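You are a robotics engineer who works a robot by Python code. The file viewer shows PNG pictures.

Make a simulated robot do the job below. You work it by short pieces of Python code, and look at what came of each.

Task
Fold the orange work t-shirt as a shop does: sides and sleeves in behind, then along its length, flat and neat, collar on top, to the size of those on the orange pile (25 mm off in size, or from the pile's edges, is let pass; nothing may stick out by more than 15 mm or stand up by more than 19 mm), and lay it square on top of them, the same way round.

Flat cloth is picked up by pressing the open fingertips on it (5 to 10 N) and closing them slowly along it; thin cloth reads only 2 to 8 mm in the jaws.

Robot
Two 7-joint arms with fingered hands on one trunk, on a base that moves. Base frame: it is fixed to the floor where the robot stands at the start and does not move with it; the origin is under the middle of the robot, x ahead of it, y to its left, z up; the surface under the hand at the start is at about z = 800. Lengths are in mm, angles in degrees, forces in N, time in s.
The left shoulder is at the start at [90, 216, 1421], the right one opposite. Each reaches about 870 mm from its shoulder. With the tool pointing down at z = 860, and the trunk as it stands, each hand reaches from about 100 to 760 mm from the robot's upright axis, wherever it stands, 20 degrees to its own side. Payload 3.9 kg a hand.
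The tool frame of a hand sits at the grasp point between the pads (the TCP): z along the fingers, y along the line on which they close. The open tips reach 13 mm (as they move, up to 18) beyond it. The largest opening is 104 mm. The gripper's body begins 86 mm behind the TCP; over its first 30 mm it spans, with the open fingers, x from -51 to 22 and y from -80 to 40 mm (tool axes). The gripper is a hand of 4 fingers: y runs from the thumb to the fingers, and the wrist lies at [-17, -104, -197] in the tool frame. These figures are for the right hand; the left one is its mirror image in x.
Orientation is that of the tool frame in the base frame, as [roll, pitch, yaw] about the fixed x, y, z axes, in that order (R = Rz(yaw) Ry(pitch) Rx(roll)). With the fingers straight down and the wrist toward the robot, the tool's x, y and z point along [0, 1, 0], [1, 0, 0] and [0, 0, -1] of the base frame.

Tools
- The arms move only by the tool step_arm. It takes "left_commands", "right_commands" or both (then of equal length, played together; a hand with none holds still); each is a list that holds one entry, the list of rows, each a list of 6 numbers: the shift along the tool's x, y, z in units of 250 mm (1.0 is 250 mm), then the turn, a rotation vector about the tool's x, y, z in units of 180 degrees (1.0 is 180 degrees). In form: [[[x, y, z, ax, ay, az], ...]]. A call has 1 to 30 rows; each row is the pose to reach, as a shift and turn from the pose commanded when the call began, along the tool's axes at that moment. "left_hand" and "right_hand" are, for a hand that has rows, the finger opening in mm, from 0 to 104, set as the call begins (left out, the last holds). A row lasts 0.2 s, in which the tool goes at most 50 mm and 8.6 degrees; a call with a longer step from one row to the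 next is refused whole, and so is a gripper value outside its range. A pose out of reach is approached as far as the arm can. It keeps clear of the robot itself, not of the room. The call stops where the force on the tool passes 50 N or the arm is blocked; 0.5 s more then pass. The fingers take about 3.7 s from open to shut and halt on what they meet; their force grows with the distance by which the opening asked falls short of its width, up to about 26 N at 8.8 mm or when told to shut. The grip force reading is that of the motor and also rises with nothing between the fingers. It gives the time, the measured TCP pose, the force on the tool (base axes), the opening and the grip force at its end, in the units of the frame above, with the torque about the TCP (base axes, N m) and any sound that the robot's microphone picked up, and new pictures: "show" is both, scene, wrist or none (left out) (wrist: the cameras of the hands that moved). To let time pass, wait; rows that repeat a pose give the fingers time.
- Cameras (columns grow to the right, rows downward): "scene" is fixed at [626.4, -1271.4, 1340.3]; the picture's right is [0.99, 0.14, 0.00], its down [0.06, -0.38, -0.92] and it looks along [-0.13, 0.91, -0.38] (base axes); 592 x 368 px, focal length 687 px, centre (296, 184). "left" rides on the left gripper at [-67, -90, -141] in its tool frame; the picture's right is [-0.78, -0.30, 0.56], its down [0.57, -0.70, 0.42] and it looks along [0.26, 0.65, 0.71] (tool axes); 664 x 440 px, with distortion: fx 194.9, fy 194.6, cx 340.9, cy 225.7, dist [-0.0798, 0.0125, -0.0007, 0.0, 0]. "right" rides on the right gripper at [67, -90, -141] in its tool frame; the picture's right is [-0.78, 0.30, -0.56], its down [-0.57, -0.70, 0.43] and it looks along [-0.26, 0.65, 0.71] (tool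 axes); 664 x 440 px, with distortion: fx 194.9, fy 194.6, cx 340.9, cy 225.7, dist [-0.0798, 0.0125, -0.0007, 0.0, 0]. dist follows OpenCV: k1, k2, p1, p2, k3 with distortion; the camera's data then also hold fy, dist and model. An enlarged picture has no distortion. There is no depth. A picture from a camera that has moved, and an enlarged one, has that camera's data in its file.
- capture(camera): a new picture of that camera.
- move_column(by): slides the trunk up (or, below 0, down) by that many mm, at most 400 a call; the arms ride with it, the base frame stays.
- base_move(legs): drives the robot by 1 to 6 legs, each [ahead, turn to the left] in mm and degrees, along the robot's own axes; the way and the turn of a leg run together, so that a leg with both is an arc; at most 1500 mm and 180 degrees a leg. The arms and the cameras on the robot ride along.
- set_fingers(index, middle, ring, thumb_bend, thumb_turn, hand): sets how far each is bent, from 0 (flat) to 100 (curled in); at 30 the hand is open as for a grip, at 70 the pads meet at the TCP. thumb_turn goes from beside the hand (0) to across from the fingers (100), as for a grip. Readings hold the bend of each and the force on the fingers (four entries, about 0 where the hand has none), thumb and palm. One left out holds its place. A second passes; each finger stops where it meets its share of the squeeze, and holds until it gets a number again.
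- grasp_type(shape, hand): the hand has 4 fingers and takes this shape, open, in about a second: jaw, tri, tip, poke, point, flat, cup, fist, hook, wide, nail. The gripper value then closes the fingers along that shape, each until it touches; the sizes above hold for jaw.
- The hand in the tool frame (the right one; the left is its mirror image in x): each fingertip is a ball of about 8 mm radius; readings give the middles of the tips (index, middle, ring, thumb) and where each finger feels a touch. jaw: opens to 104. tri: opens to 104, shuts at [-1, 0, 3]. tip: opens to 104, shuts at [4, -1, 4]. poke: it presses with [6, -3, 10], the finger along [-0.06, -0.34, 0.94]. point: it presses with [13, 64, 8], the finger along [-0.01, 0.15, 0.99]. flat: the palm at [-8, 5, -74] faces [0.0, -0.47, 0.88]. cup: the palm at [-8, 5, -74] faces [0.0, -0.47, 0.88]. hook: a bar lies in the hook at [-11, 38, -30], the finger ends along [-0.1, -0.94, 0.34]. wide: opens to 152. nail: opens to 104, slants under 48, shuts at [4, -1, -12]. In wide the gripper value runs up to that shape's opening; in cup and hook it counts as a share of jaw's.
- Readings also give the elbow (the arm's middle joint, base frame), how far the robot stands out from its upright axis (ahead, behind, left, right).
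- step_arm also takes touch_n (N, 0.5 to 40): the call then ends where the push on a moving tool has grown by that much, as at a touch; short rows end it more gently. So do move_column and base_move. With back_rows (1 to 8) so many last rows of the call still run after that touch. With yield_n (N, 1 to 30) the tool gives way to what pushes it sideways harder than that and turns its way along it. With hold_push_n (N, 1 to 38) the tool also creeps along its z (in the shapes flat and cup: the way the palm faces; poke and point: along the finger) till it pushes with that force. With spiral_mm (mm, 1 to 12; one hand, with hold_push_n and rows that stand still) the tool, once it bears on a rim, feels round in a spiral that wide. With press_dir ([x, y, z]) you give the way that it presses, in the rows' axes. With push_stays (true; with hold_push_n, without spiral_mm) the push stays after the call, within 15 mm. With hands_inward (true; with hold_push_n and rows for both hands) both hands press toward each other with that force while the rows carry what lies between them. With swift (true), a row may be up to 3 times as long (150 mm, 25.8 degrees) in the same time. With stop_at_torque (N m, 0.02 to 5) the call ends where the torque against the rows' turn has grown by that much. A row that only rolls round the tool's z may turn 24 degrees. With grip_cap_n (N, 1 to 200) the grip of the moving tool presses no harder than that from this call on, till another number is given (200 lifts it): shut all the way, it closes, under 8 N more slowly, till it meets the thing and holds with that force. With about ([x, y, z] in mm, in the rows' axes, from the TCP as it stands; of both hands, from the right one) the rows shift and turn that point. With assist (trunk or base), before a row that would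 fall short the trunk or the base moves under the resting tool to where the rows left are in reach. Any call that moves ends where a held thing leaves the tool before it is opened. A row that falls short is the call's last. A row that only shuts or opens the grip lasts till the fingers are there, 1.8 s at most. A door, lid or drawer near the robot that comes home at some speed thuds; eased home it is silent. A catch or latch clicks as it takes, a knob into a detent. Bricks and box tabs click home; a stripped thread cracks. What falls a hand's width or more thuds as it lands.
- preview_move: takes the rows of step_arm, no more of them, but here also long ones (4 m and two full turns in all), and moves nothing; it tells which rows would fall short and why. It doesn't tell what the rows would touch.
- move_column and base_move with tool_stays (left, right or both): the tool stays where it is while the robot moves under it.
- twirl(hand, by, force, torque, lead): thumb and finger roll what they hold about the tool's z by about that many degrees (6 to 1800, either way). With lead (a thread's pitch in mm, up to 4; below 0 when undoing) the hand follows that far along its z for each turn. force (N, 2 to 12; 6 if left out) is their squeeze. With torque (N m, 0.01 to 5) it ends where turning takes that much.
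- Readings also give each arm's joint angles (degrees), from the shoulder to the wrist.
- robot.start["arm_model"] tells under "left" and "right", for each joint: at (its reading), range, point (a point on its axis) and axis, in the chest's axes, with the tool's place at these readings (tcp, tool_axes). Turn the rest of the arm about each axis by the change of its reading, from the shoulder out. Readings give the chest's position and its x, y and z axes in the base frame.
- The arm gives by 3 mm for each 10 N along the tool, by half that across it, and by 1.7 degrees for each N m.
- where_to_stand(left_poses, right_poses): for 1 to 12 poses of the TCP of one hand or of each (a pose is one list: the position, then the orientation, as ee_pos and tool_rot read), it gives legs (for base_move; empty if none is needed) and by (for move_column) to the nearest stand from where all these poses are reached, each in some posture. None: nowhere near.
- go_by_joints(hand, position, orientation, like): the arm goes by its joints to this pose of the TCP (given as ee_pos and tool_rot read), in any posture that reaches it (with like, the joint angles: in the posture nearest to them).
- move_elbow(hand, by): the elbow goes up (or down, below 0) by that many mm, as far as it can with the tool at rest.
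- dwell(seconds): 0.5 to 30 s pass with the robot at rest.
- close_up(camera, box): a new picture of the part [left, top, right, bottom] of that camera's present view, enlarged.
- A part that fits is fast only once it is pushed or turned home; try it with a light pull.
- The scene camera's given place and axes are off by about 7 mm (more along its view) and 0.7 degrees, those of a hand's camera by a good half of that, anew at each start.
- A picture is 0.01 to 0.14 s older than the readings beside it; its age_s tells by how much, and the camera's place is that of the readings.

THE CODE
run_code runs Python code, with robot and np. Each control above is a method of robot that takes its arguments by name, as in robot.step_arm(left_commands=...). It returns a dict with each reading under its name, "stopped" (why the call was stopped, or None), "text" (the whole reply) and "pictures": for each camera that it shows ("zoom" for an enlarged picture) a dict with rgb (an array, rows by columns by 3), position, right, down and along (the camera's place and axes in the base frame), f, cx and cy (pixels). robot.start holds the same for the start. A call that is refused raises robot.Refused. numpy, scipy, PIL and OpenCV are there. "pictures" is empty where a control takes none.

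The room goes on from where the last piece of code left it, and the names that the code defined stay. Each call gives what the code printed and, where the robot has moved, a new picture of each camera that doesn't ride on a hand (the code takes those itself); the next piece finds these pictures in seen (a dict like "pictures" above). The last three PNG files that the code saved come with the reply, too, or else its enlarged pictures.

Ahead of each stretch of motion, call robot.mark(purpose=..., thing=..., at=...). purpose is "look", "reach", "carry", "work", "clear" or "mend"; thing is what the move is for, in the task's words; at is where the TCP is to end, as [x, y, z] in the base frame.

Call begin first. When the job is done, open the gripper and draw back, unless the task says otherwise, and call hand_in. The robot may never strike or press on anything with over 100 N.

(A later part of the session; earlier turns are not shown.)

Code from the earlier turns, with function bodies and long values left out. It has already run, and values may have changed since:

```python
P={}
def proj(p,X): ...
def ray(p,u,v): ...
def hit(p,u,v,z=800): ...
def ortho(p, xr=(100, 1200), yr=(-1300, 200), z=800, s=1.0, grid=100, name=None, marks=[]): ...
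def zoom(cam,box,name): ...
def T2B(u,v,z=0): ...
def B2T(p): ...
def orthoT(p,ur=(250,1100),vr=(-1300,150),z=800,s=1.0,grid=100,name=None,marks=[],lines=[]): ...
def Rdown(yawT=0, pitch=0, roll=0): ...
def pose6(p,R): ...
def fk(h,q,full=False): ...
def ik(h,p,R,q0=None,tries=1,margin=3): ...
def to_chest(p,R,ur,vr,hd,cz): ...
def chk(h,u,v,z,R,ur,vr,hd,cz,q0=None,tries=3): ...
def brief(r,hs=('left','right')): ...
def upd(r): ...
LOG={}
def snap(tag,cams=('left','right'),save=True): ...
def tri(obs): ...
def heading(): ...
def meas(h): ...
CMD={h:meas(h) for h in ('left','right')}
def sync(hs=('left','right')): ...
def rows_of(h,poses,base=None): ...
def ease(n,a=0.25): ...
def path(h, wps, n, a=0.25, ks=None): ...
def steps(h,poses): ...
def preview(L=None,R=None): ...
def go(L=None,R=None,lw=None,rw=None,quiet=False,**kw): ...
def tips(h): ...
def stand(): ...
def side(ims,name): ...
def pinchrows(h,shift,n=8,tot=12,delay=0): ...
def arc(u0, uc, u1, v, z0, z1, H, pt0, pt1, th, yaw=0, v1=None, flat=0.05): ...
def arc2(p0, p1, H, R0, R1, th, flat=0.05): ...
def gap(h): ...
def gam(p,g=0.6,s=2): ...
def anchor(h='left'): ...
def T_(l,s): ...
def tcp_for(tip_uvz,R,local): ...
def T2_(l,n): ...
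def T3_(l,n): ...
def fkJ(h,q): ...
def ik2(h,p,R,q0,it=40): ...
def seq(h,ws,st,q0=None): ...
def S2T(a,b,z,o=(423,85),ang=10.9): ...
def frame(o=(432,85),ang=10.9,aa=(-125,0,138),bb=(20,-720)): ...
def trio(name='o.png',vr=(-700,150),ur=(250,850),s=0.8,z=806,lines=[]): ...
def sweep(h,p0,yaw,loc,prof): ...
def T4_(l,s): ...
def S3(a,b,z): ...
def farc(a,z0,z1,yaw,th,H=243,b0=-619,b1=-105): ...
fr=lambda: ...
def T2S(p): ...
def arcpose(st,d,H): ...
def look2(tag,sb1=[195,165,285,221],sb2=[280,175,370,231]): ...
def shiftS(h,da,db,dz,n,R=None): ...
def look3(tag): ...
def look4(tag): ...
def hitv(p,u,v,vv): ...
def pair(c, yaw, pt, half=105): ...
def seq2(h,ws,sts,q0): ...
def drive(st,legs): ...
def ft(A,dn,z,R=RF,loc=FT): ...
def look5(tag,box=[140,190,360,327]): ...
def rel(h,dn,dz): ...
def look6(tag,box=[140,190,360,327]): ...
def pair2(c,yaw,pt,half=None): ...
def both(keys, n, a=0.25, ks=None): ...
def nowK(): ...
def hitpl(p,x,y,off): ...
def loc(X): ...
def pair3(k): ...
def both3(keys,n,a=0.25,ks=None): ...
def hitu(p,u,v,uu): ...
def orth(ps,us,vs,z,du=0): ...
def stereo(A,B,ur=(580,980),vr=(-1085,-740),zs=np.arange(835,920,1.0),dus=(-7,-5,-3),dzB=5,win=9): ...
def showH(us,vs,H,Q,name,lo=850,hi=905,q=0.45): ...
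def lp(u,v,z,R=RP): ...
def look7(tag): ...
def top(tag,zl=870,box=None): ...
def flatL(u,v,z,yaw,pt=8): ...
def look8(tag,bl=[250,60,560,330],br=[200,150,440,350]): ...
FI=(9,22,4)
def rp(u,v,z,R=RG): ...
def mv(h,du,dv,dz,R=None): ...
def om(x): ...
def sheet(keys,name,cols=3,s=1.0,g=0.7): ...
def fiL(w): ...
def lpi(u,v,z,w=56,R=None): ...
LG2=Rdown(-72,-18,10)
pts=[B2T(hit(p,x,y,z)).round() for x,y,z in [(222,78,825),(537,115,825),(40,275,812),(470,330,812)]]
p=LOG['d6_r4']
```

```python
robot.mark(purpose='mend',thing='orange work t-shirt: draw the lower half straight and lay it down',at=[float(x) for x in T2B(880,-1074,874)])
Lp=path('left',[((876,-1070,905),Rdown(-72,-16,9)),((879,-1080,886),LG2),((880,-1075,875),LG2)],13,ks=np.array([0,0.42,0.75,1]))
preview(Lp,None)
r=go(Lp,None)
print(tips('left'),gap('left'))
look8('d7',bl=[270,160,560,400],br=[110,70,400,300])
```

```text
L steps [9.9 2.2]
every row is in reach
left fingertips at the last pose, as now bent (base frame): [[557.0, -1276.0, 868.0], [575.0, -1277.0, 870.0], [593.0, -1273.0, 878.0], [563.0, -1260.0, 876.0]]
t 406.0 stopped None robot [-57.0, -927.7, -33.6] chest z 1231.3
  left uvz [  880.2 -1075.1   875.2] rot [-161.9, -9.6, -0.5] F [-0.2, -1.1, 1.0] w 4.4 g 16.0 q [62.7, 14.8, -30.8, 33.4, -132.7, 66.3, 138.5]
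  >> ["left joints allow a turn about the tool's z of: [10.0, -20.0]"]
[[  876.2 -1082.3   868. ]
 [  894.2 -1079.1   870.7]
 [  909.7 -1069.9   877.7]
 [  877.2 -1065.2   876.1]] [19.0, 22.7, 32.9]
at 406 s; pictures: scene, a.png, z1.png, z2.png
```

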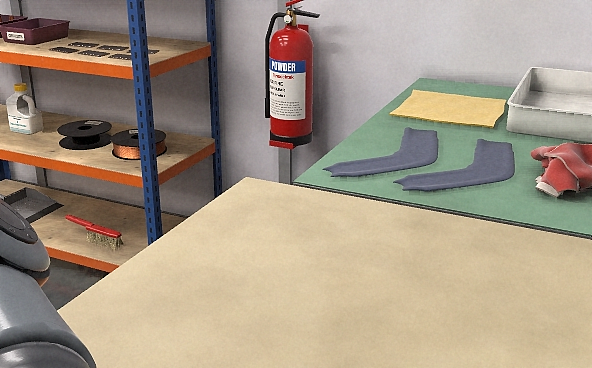

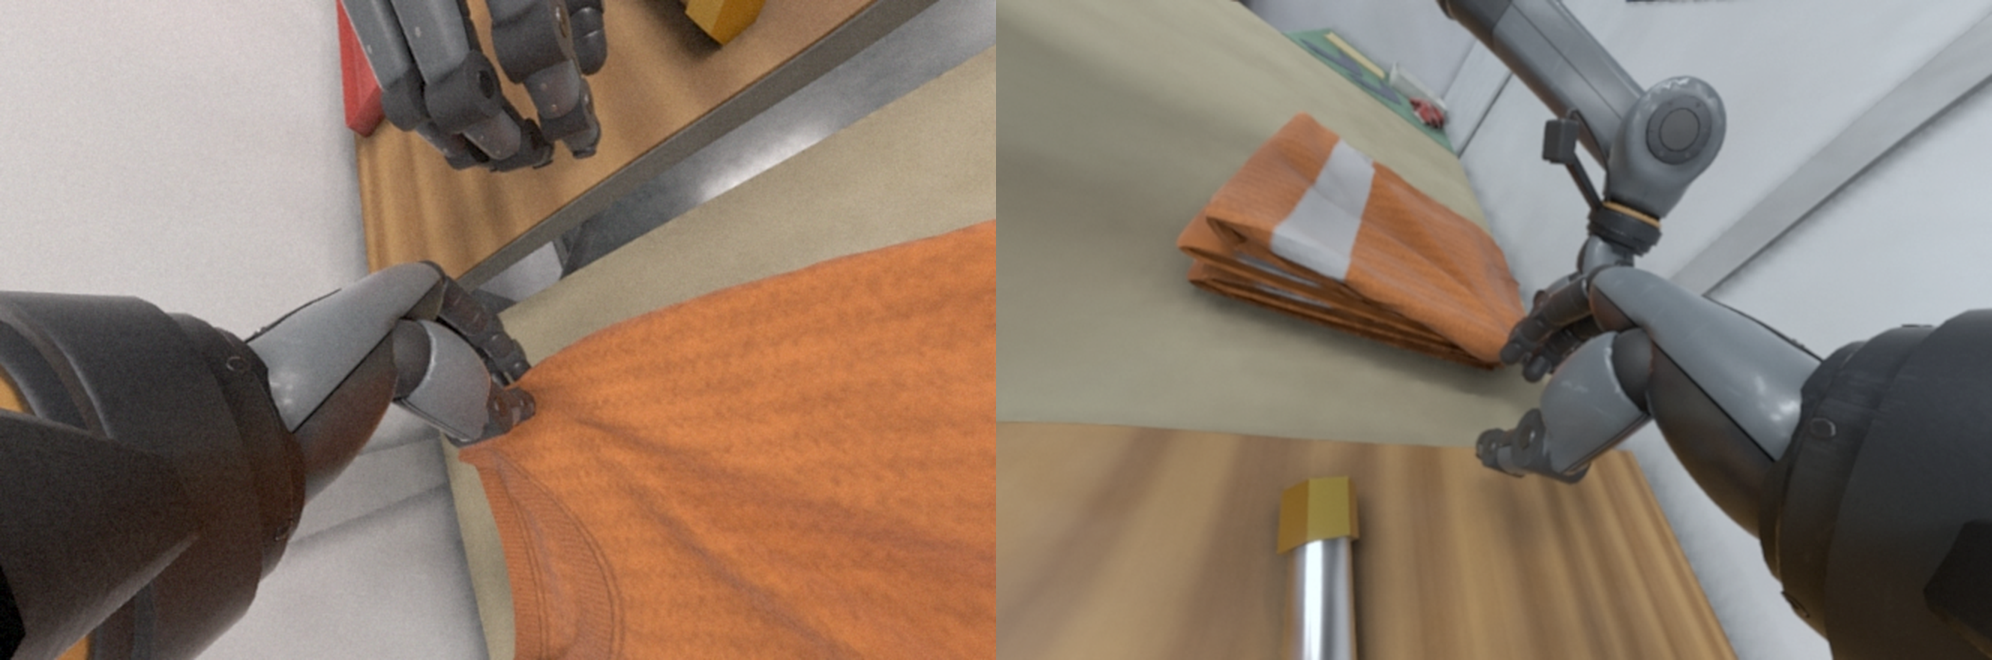

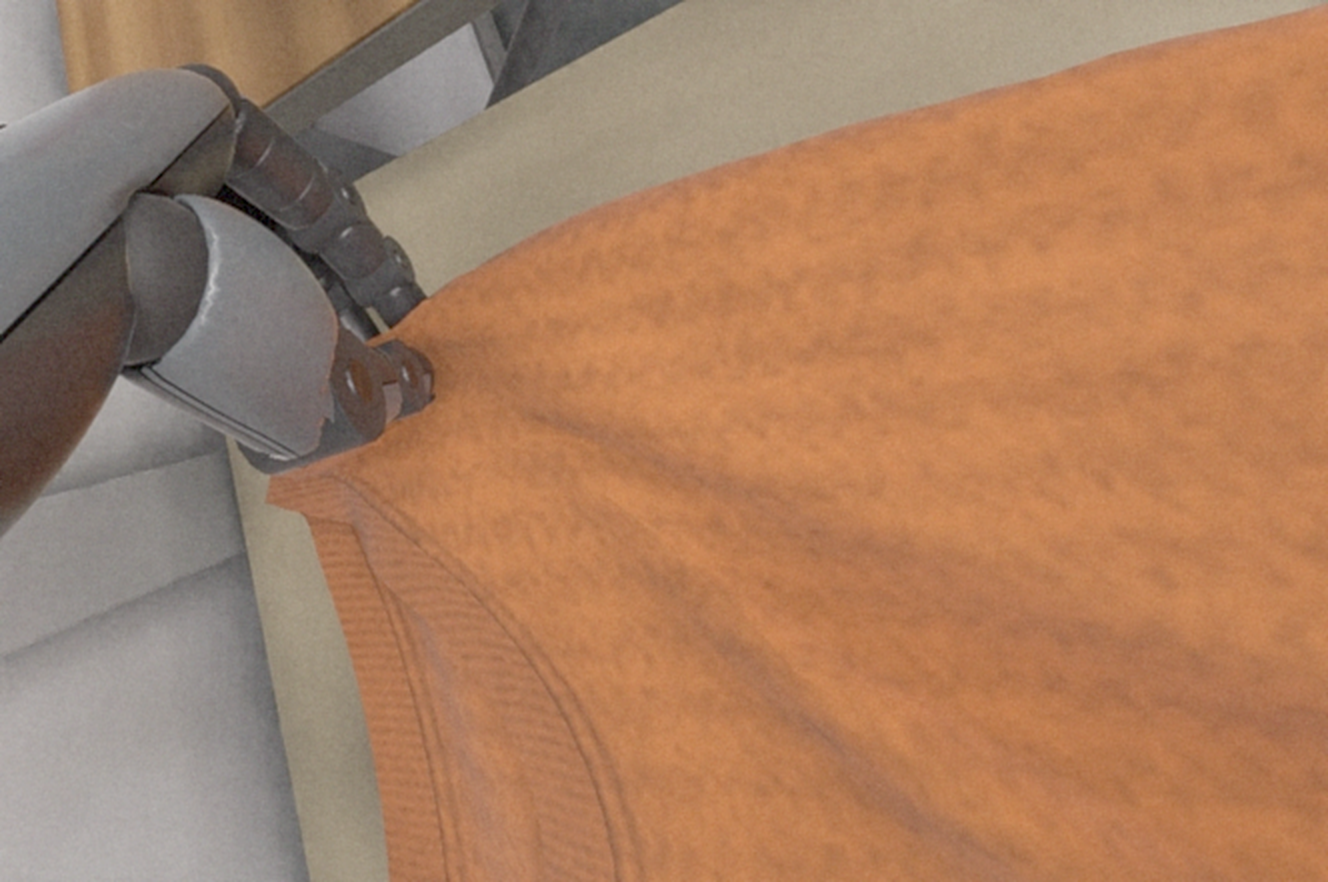

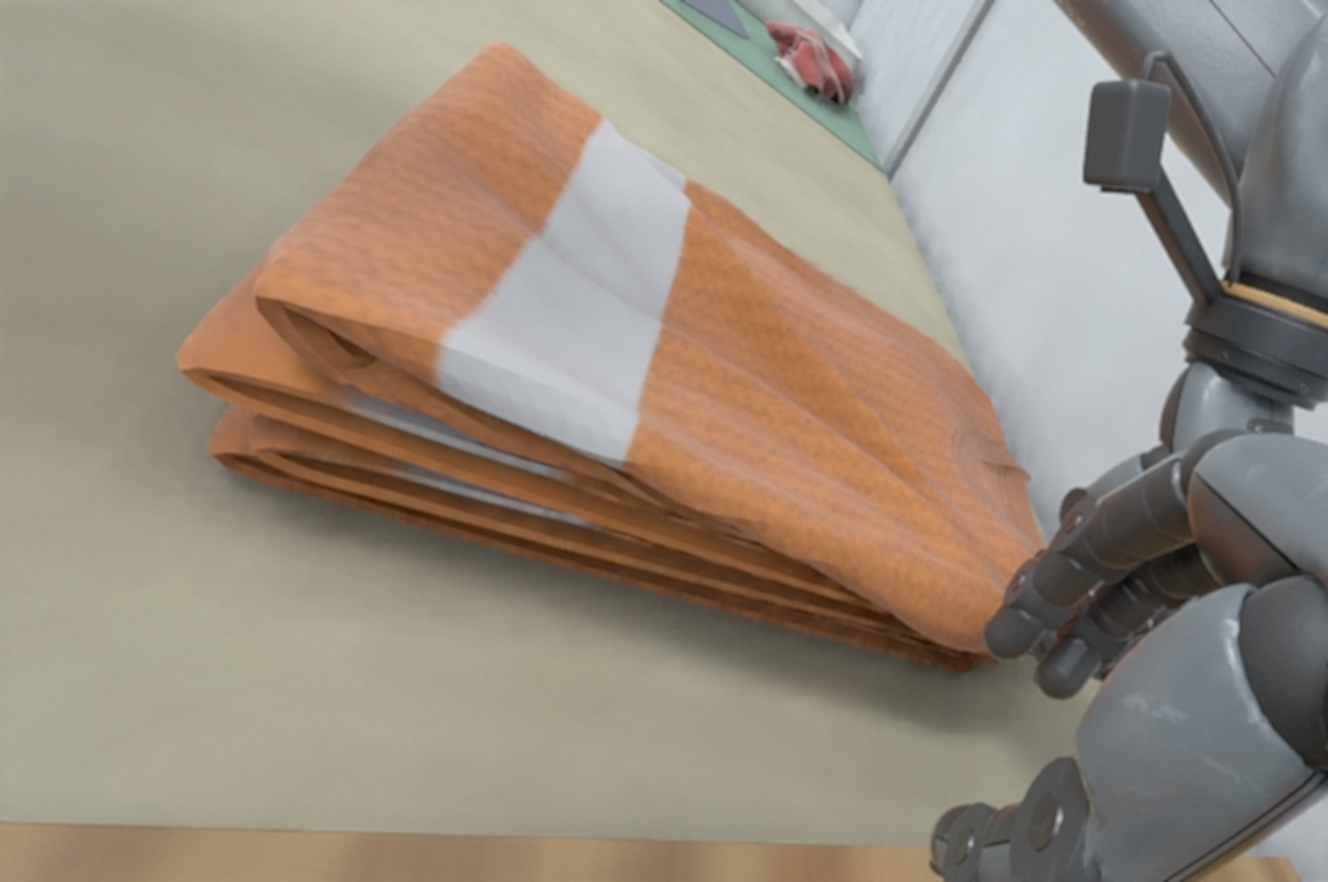

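```python
robot.mark(purpose='clear',thing='orange work t-shirt',at=[float(x) for x in T2B(878,-1080,930)])
a=[CMD['left']]+path('left',[mv('left',0,-4,8)],6,a=0.4)
r=go(a,None,lw=58)
print(tips('left'))
look8('d8',bl=[270,160,560,400],br=[200,120,400,300])
```

```text
t 408.7 stopped None robot [-57.0, -927.7, -33.6] chest z 1231.3
  left uvz [  880.1 -1078.6   882.9] rot [-161.9, -9.6, -0.5] F [0.1, -0.5, -0.1] w 58.6 g 0.0 q [63.5, 14.7, -30.9, 33.4, -132.6, 67.0, 138.9]
  >> ["left joints allow a turn about the tool's z of: [10.0, -20.0]"]
[[  881.9 -1113.6   866.2]
 [  902.1 -1107.7   870.4]
 [  922.1 -1104.    877.6]
 [  868.3 -1043.4   891.7]]
at 409 s; pictures: scene, a.png, z1.png, z2.png
```

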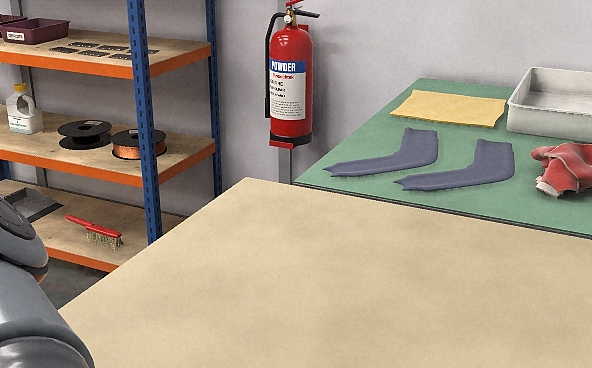

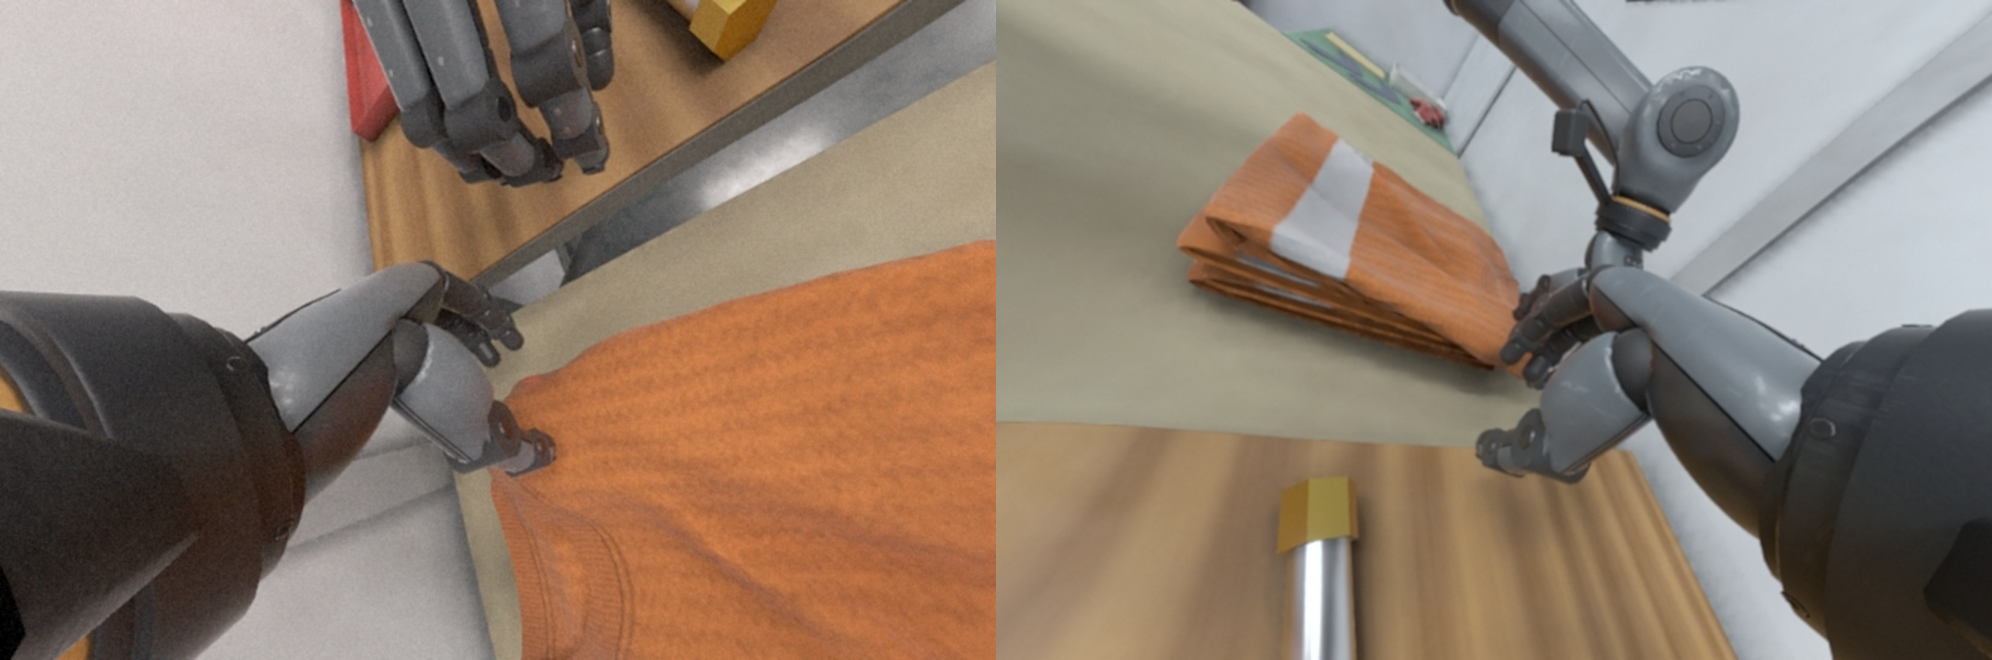

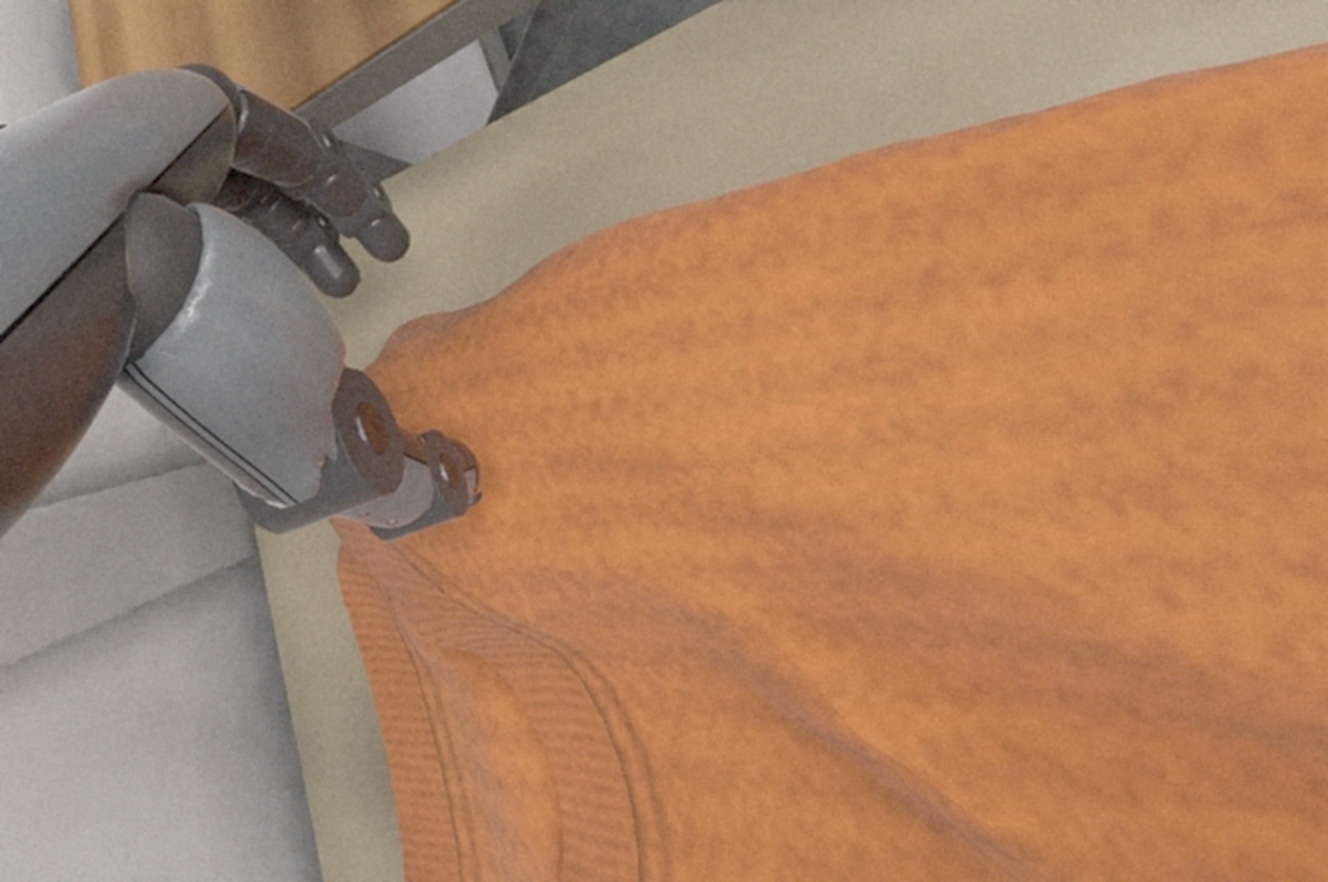

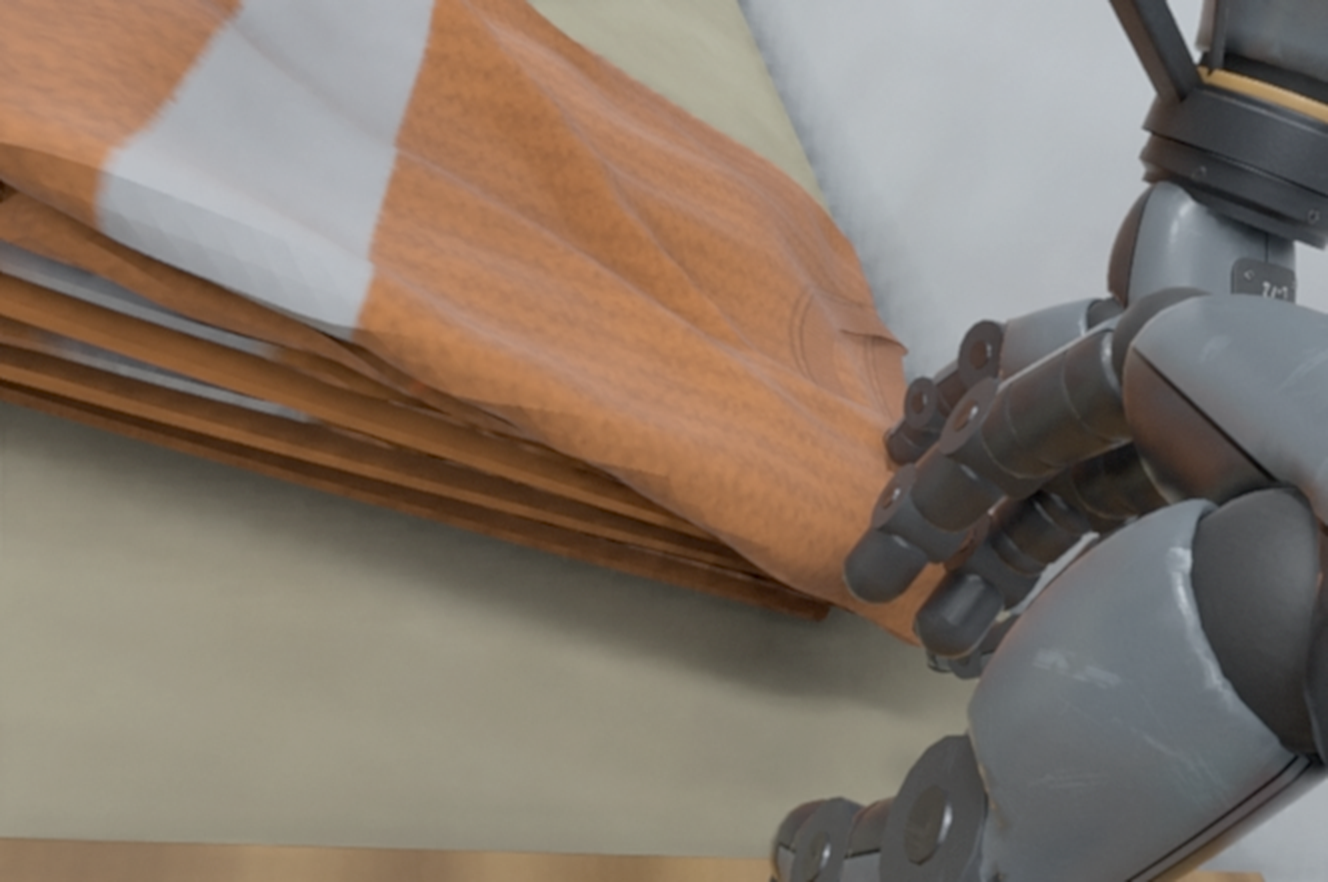

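```python
print('right edge now',[B2T(hit(LOG['d8_l'],x/2,y/2,862)).round()[:2] for x,y in [(410,322),(490,298),(600,230),(800,170),(1050,108),(1300,50)]])
robot.mark(purpose='mend',thing='orange work t-shirt: reach its left shoulder',at=[float(x) for x in T2B(860,-840,985)])
Lp=path('left',[mv('left',0,-2,35),((835,-1055,1005),Rdown(-45,0,0))],12)
Rr=path('right',[((805,-1185,990),Rdown(55,0,-5))],12)
preview(Lp,Rr)
r=go(Lp,Rr,rw=52)
snap('d9',save=False)
r=upd(robot.base_move(legs=[[0,30]],touch_n=10)); sync(); brief(r); print(stand())
snap('e0',save=False)
box=[[(600,-785),(917,-799),(906,-1072),(589,-1058),(600,-785)]]
side([orthoT(LOG['e0_left'],ur=(540,1020),vr=(-1130,-730),z=868,s=2.2,grid=25,lines=box),orthoT(LOG['d9_left'],ur=(540,1020),vr=(-1130,-730),z=868,s=2.2,grid=25,lines=box)],'o.png')
side([gam(P['left'],0.8,1.5),gam(P['right'],0.8,1.5)],'a.png')
LOG['e0_l']=zoom('left',[350,90,620,340],'z1.png'); gam(LOG['e0_l'],0.7,2).save('z1.png')
print(B2T(LOG['e0_left']['position']),B2T(LOG['d9_left']['position']))
```

```text
right edge now [array([  879., -1088.]), array([  851., -1087.]), array([  815., -1093.]), array([  769., -1089.]), array([  728., -1084.]), array([  699., -1079.])]
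L steps [18.6  4.6]
R steps [7.6 2.2]
every row is in reach
left fingertips at the last pose, as now bent (base frame): [[535.0, -1276.0, 1001.0], [553.0, -1265.0, 1001.0], [572.0, -1255.0, 1005.0], [505.0, -1206.0, 1002.0]]
right fingertips at the last pose, as now bent (base frame): [[479.0, -1330.0, 985.0], [491.0, -1346.0, 987.0], [505.0, -1361.0, 993.0], [438.0, -1375.0, 987.0]]
t 411.5 stopped None robot [-57.0, -927.7, -33.6] chest z 1231.7
  left uvz [  835.6 -1054.5  1005.3] rot [179.7, 0.0, 29.6] F [-0.1, -0.6, 0.2] w 58.6 g 0.1 q [41.0, 15.4, -5.6, 84.0, -151.7, 84.3, 172.3]
  right uvz [  805.1 -1184.5   990. ] rot [179.9, 5.2, 129.7] F [-0.1, 0.7, 0.2] w 50.0 g 0.1 q [52.1, 26.3, -19.8, 59.7, -112.6, 78.3, 122.8]
  >> ["left joints allow a turn about the tool's z of: [90.0, 0.0]", "right joints allow a turn about the tool's z of: [40.0, -40.0]"]
t 416.1 stopped None robot [-54.0, -933.5, -3.3] chest z 1231.4
  left uvz [ 820.1 -713.4 1004.4] rot [179.8, 0.0, 59.5] F [0.5, 0.0, 0.1] w 58.6 g 0.0 q [41.0, 15.4, -5.6, 84.0, -151.7, 84.3, 172.3]
  right uvz [ 859.1 -841.9  989.6] rot [179.9, 5.2, 159.8] F [-0.2, 0.6, 0.0] w 50.0 g 0.1 q [52.1, 26.4, -19.8, 59.7, -112.6, 78.3, 122.8]
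(np.float64(193.58574258787644), np.float64(-912.5571161668187), np.float64(11.925878574000063), np.float64(1231.4))
[ 713.64136425 -753.95875433 1144.1       ] [  722.50384095 -1036.55165323  1144.9       ]
at 416 s; pictures: scene, o.png, a.png, z1.png
```

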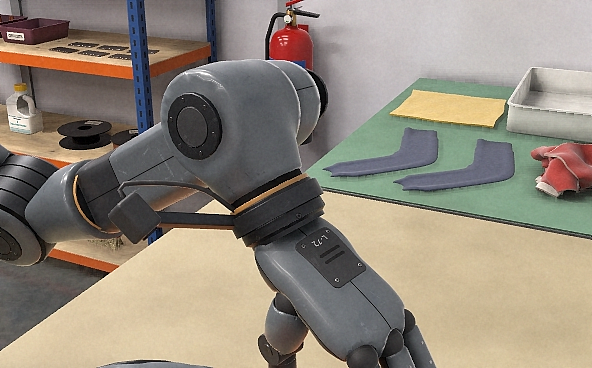

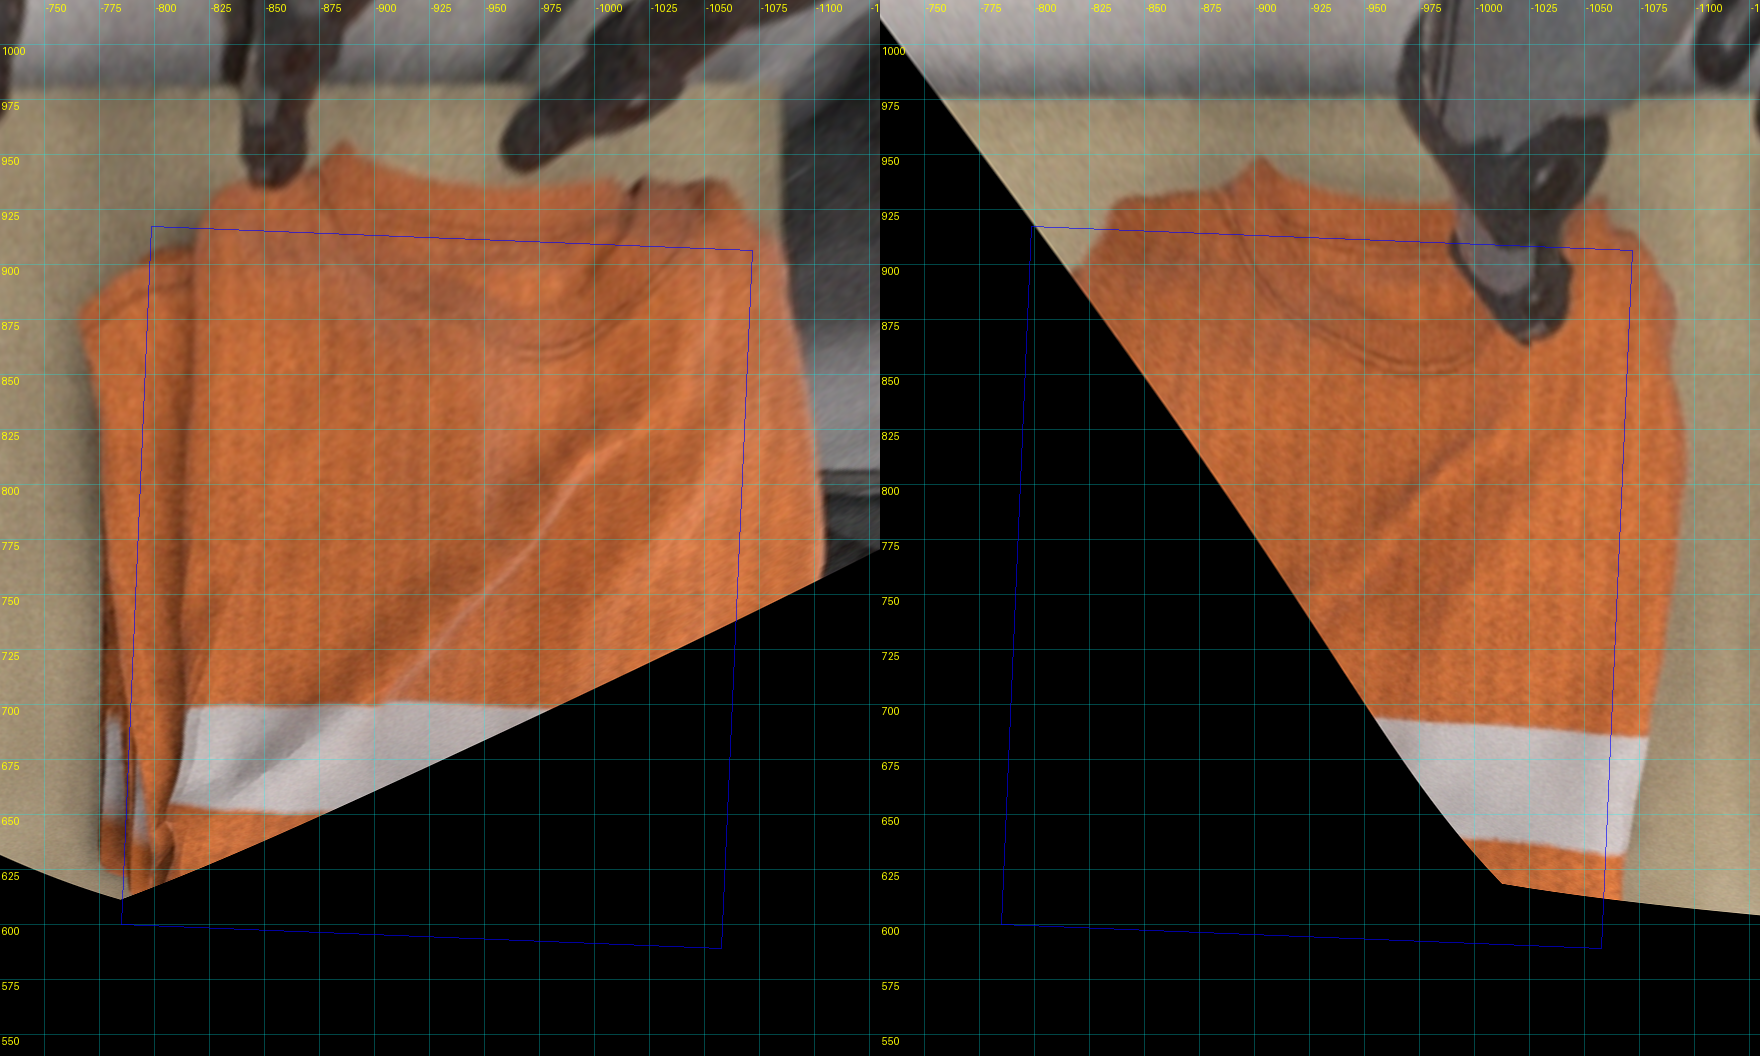

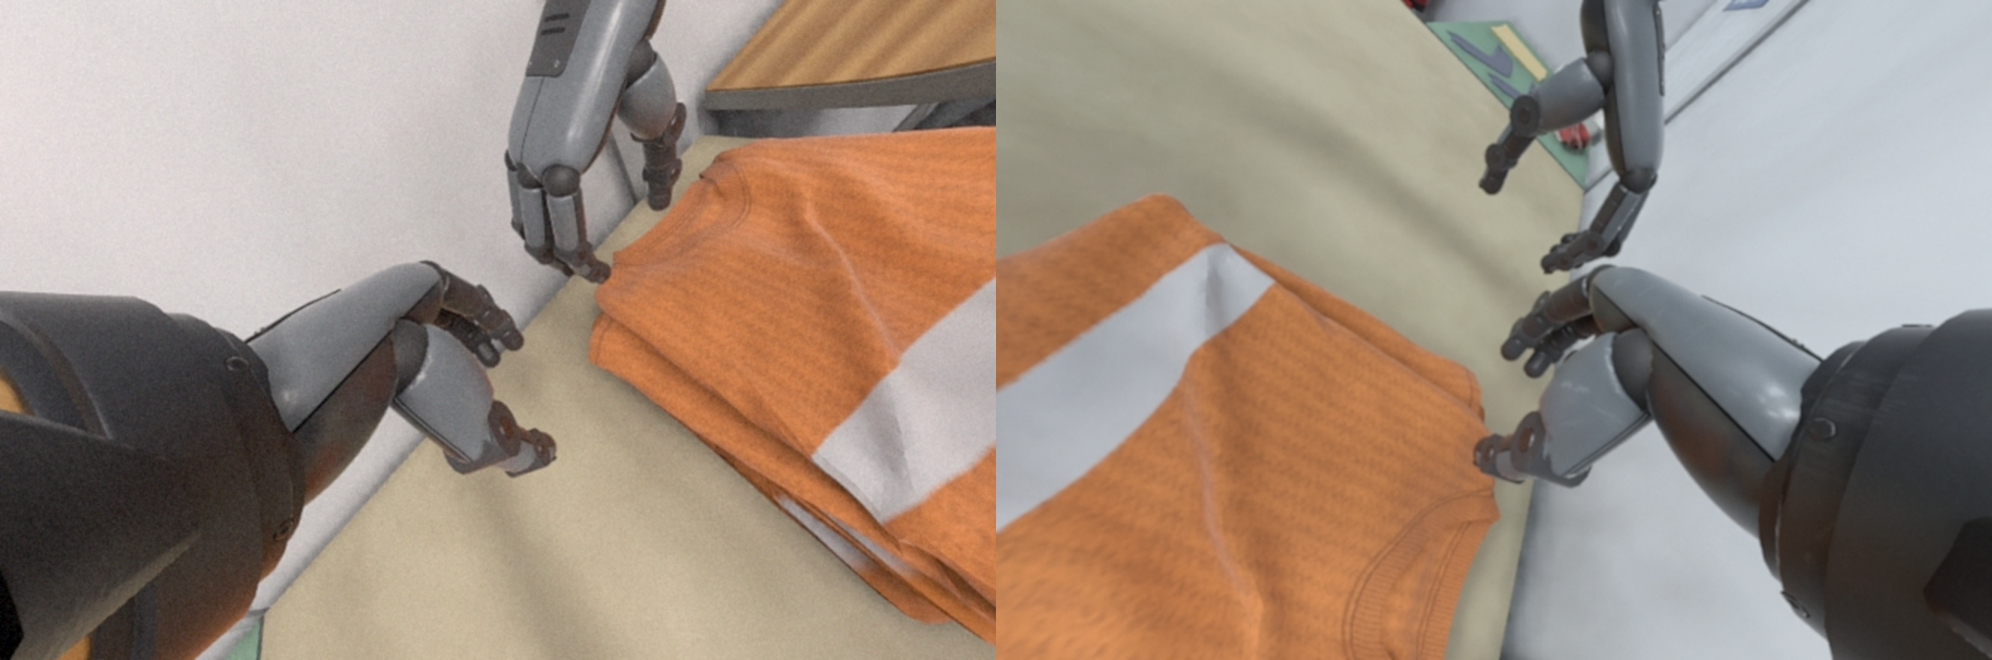

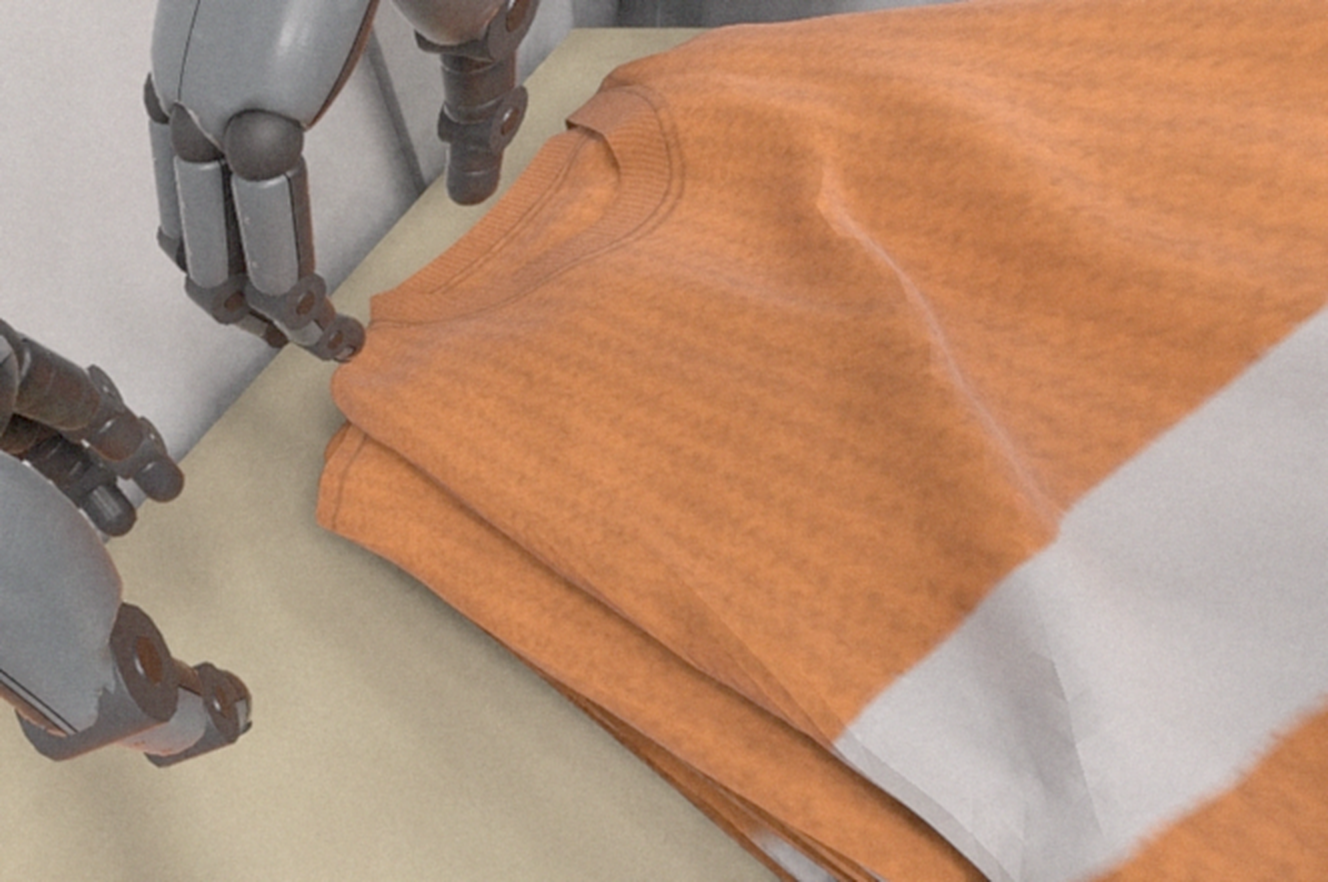

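```python
RG3=Rdown(85,-18,-14)
print(FI)
robot.mark(purpose='mend',thing='orange work t-shirt: pinch its left shoulder corner',at=[float(x) for x in T2B(914,-826,876)])
Rr=path('right',[((905,-830,940),Rdown(85,-12,-12)),((914,-826,905),RG3)],12)
Lp=path('left',[((835,-690,925),Rdown(-68,20,0))],12)
preview(Lp,Rr)
r=go(Lp,Rr,lw=44,rw=52)
print(tips('right'),tips('left'))
look8('e1',bl=[280,100,480,300],br=[230,150,420,340])
```

```text
(9, 22, 4)
L steps [9.3 6.2]
R steps [12.4  2.2]
every row is in reach
left fingertips at the last pose, as now bent (base frame): [[616.0, -924.0, 934.0], [637.0, -922.0, 934.0], [658.0, -918.0, 938.0], [617.0, -853.0, 910.0]]
right fingertips at the last pose, as now bent (base frame): [[663.0, -1008.0, 889.0], [683.0, -1014.0, 894.0], [703.0, -1017.0, 902.0], [650.0, -1070.0, 913.0]]
t 419.0 stopped None robot [-54.0, -933.5, -3.3] chest z 1231.4
  left uvz [ 834.6 -689.8  925.2] rot [159.9, -0.3, 6.6] F [0.0, -0.3, 0.5] w 43.9 g 0.2 q [47.2, 15.3, 4.3, 39.5, -110.0, 81.5, 91.6]
  right uvz [ 913.7 -826.3  905.7] rot [-161.5, 13.2, 163.7] F [-0.9, 0.9, 0.5] w 50.0 g 0.1 q [67.1, 15.0, -30.5, 27.6, -125.3, 67.0, 113.4]
  >> ["left joints allow a turn about the tool's z of: [20.0, -70.0]", "right joints allow a turn about the tool's z of: [40.0, 0.0]"]
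[[ 907.8 -796.4  889.7]
 [ 928.6 -795.7  894.4]
 [ 948.2 -794.3  902.7]
 [ 911.3 -859.7  912.8]] [[ 837.  -721.6  931.7]
 [ 854.8 -712.6  931. ]
 [ 875.  -704.5  935.3]
 [ 823.8 -663.4  911.8]]
at 419 s; pictures: scene, a.png, z1.png, z2.png
```

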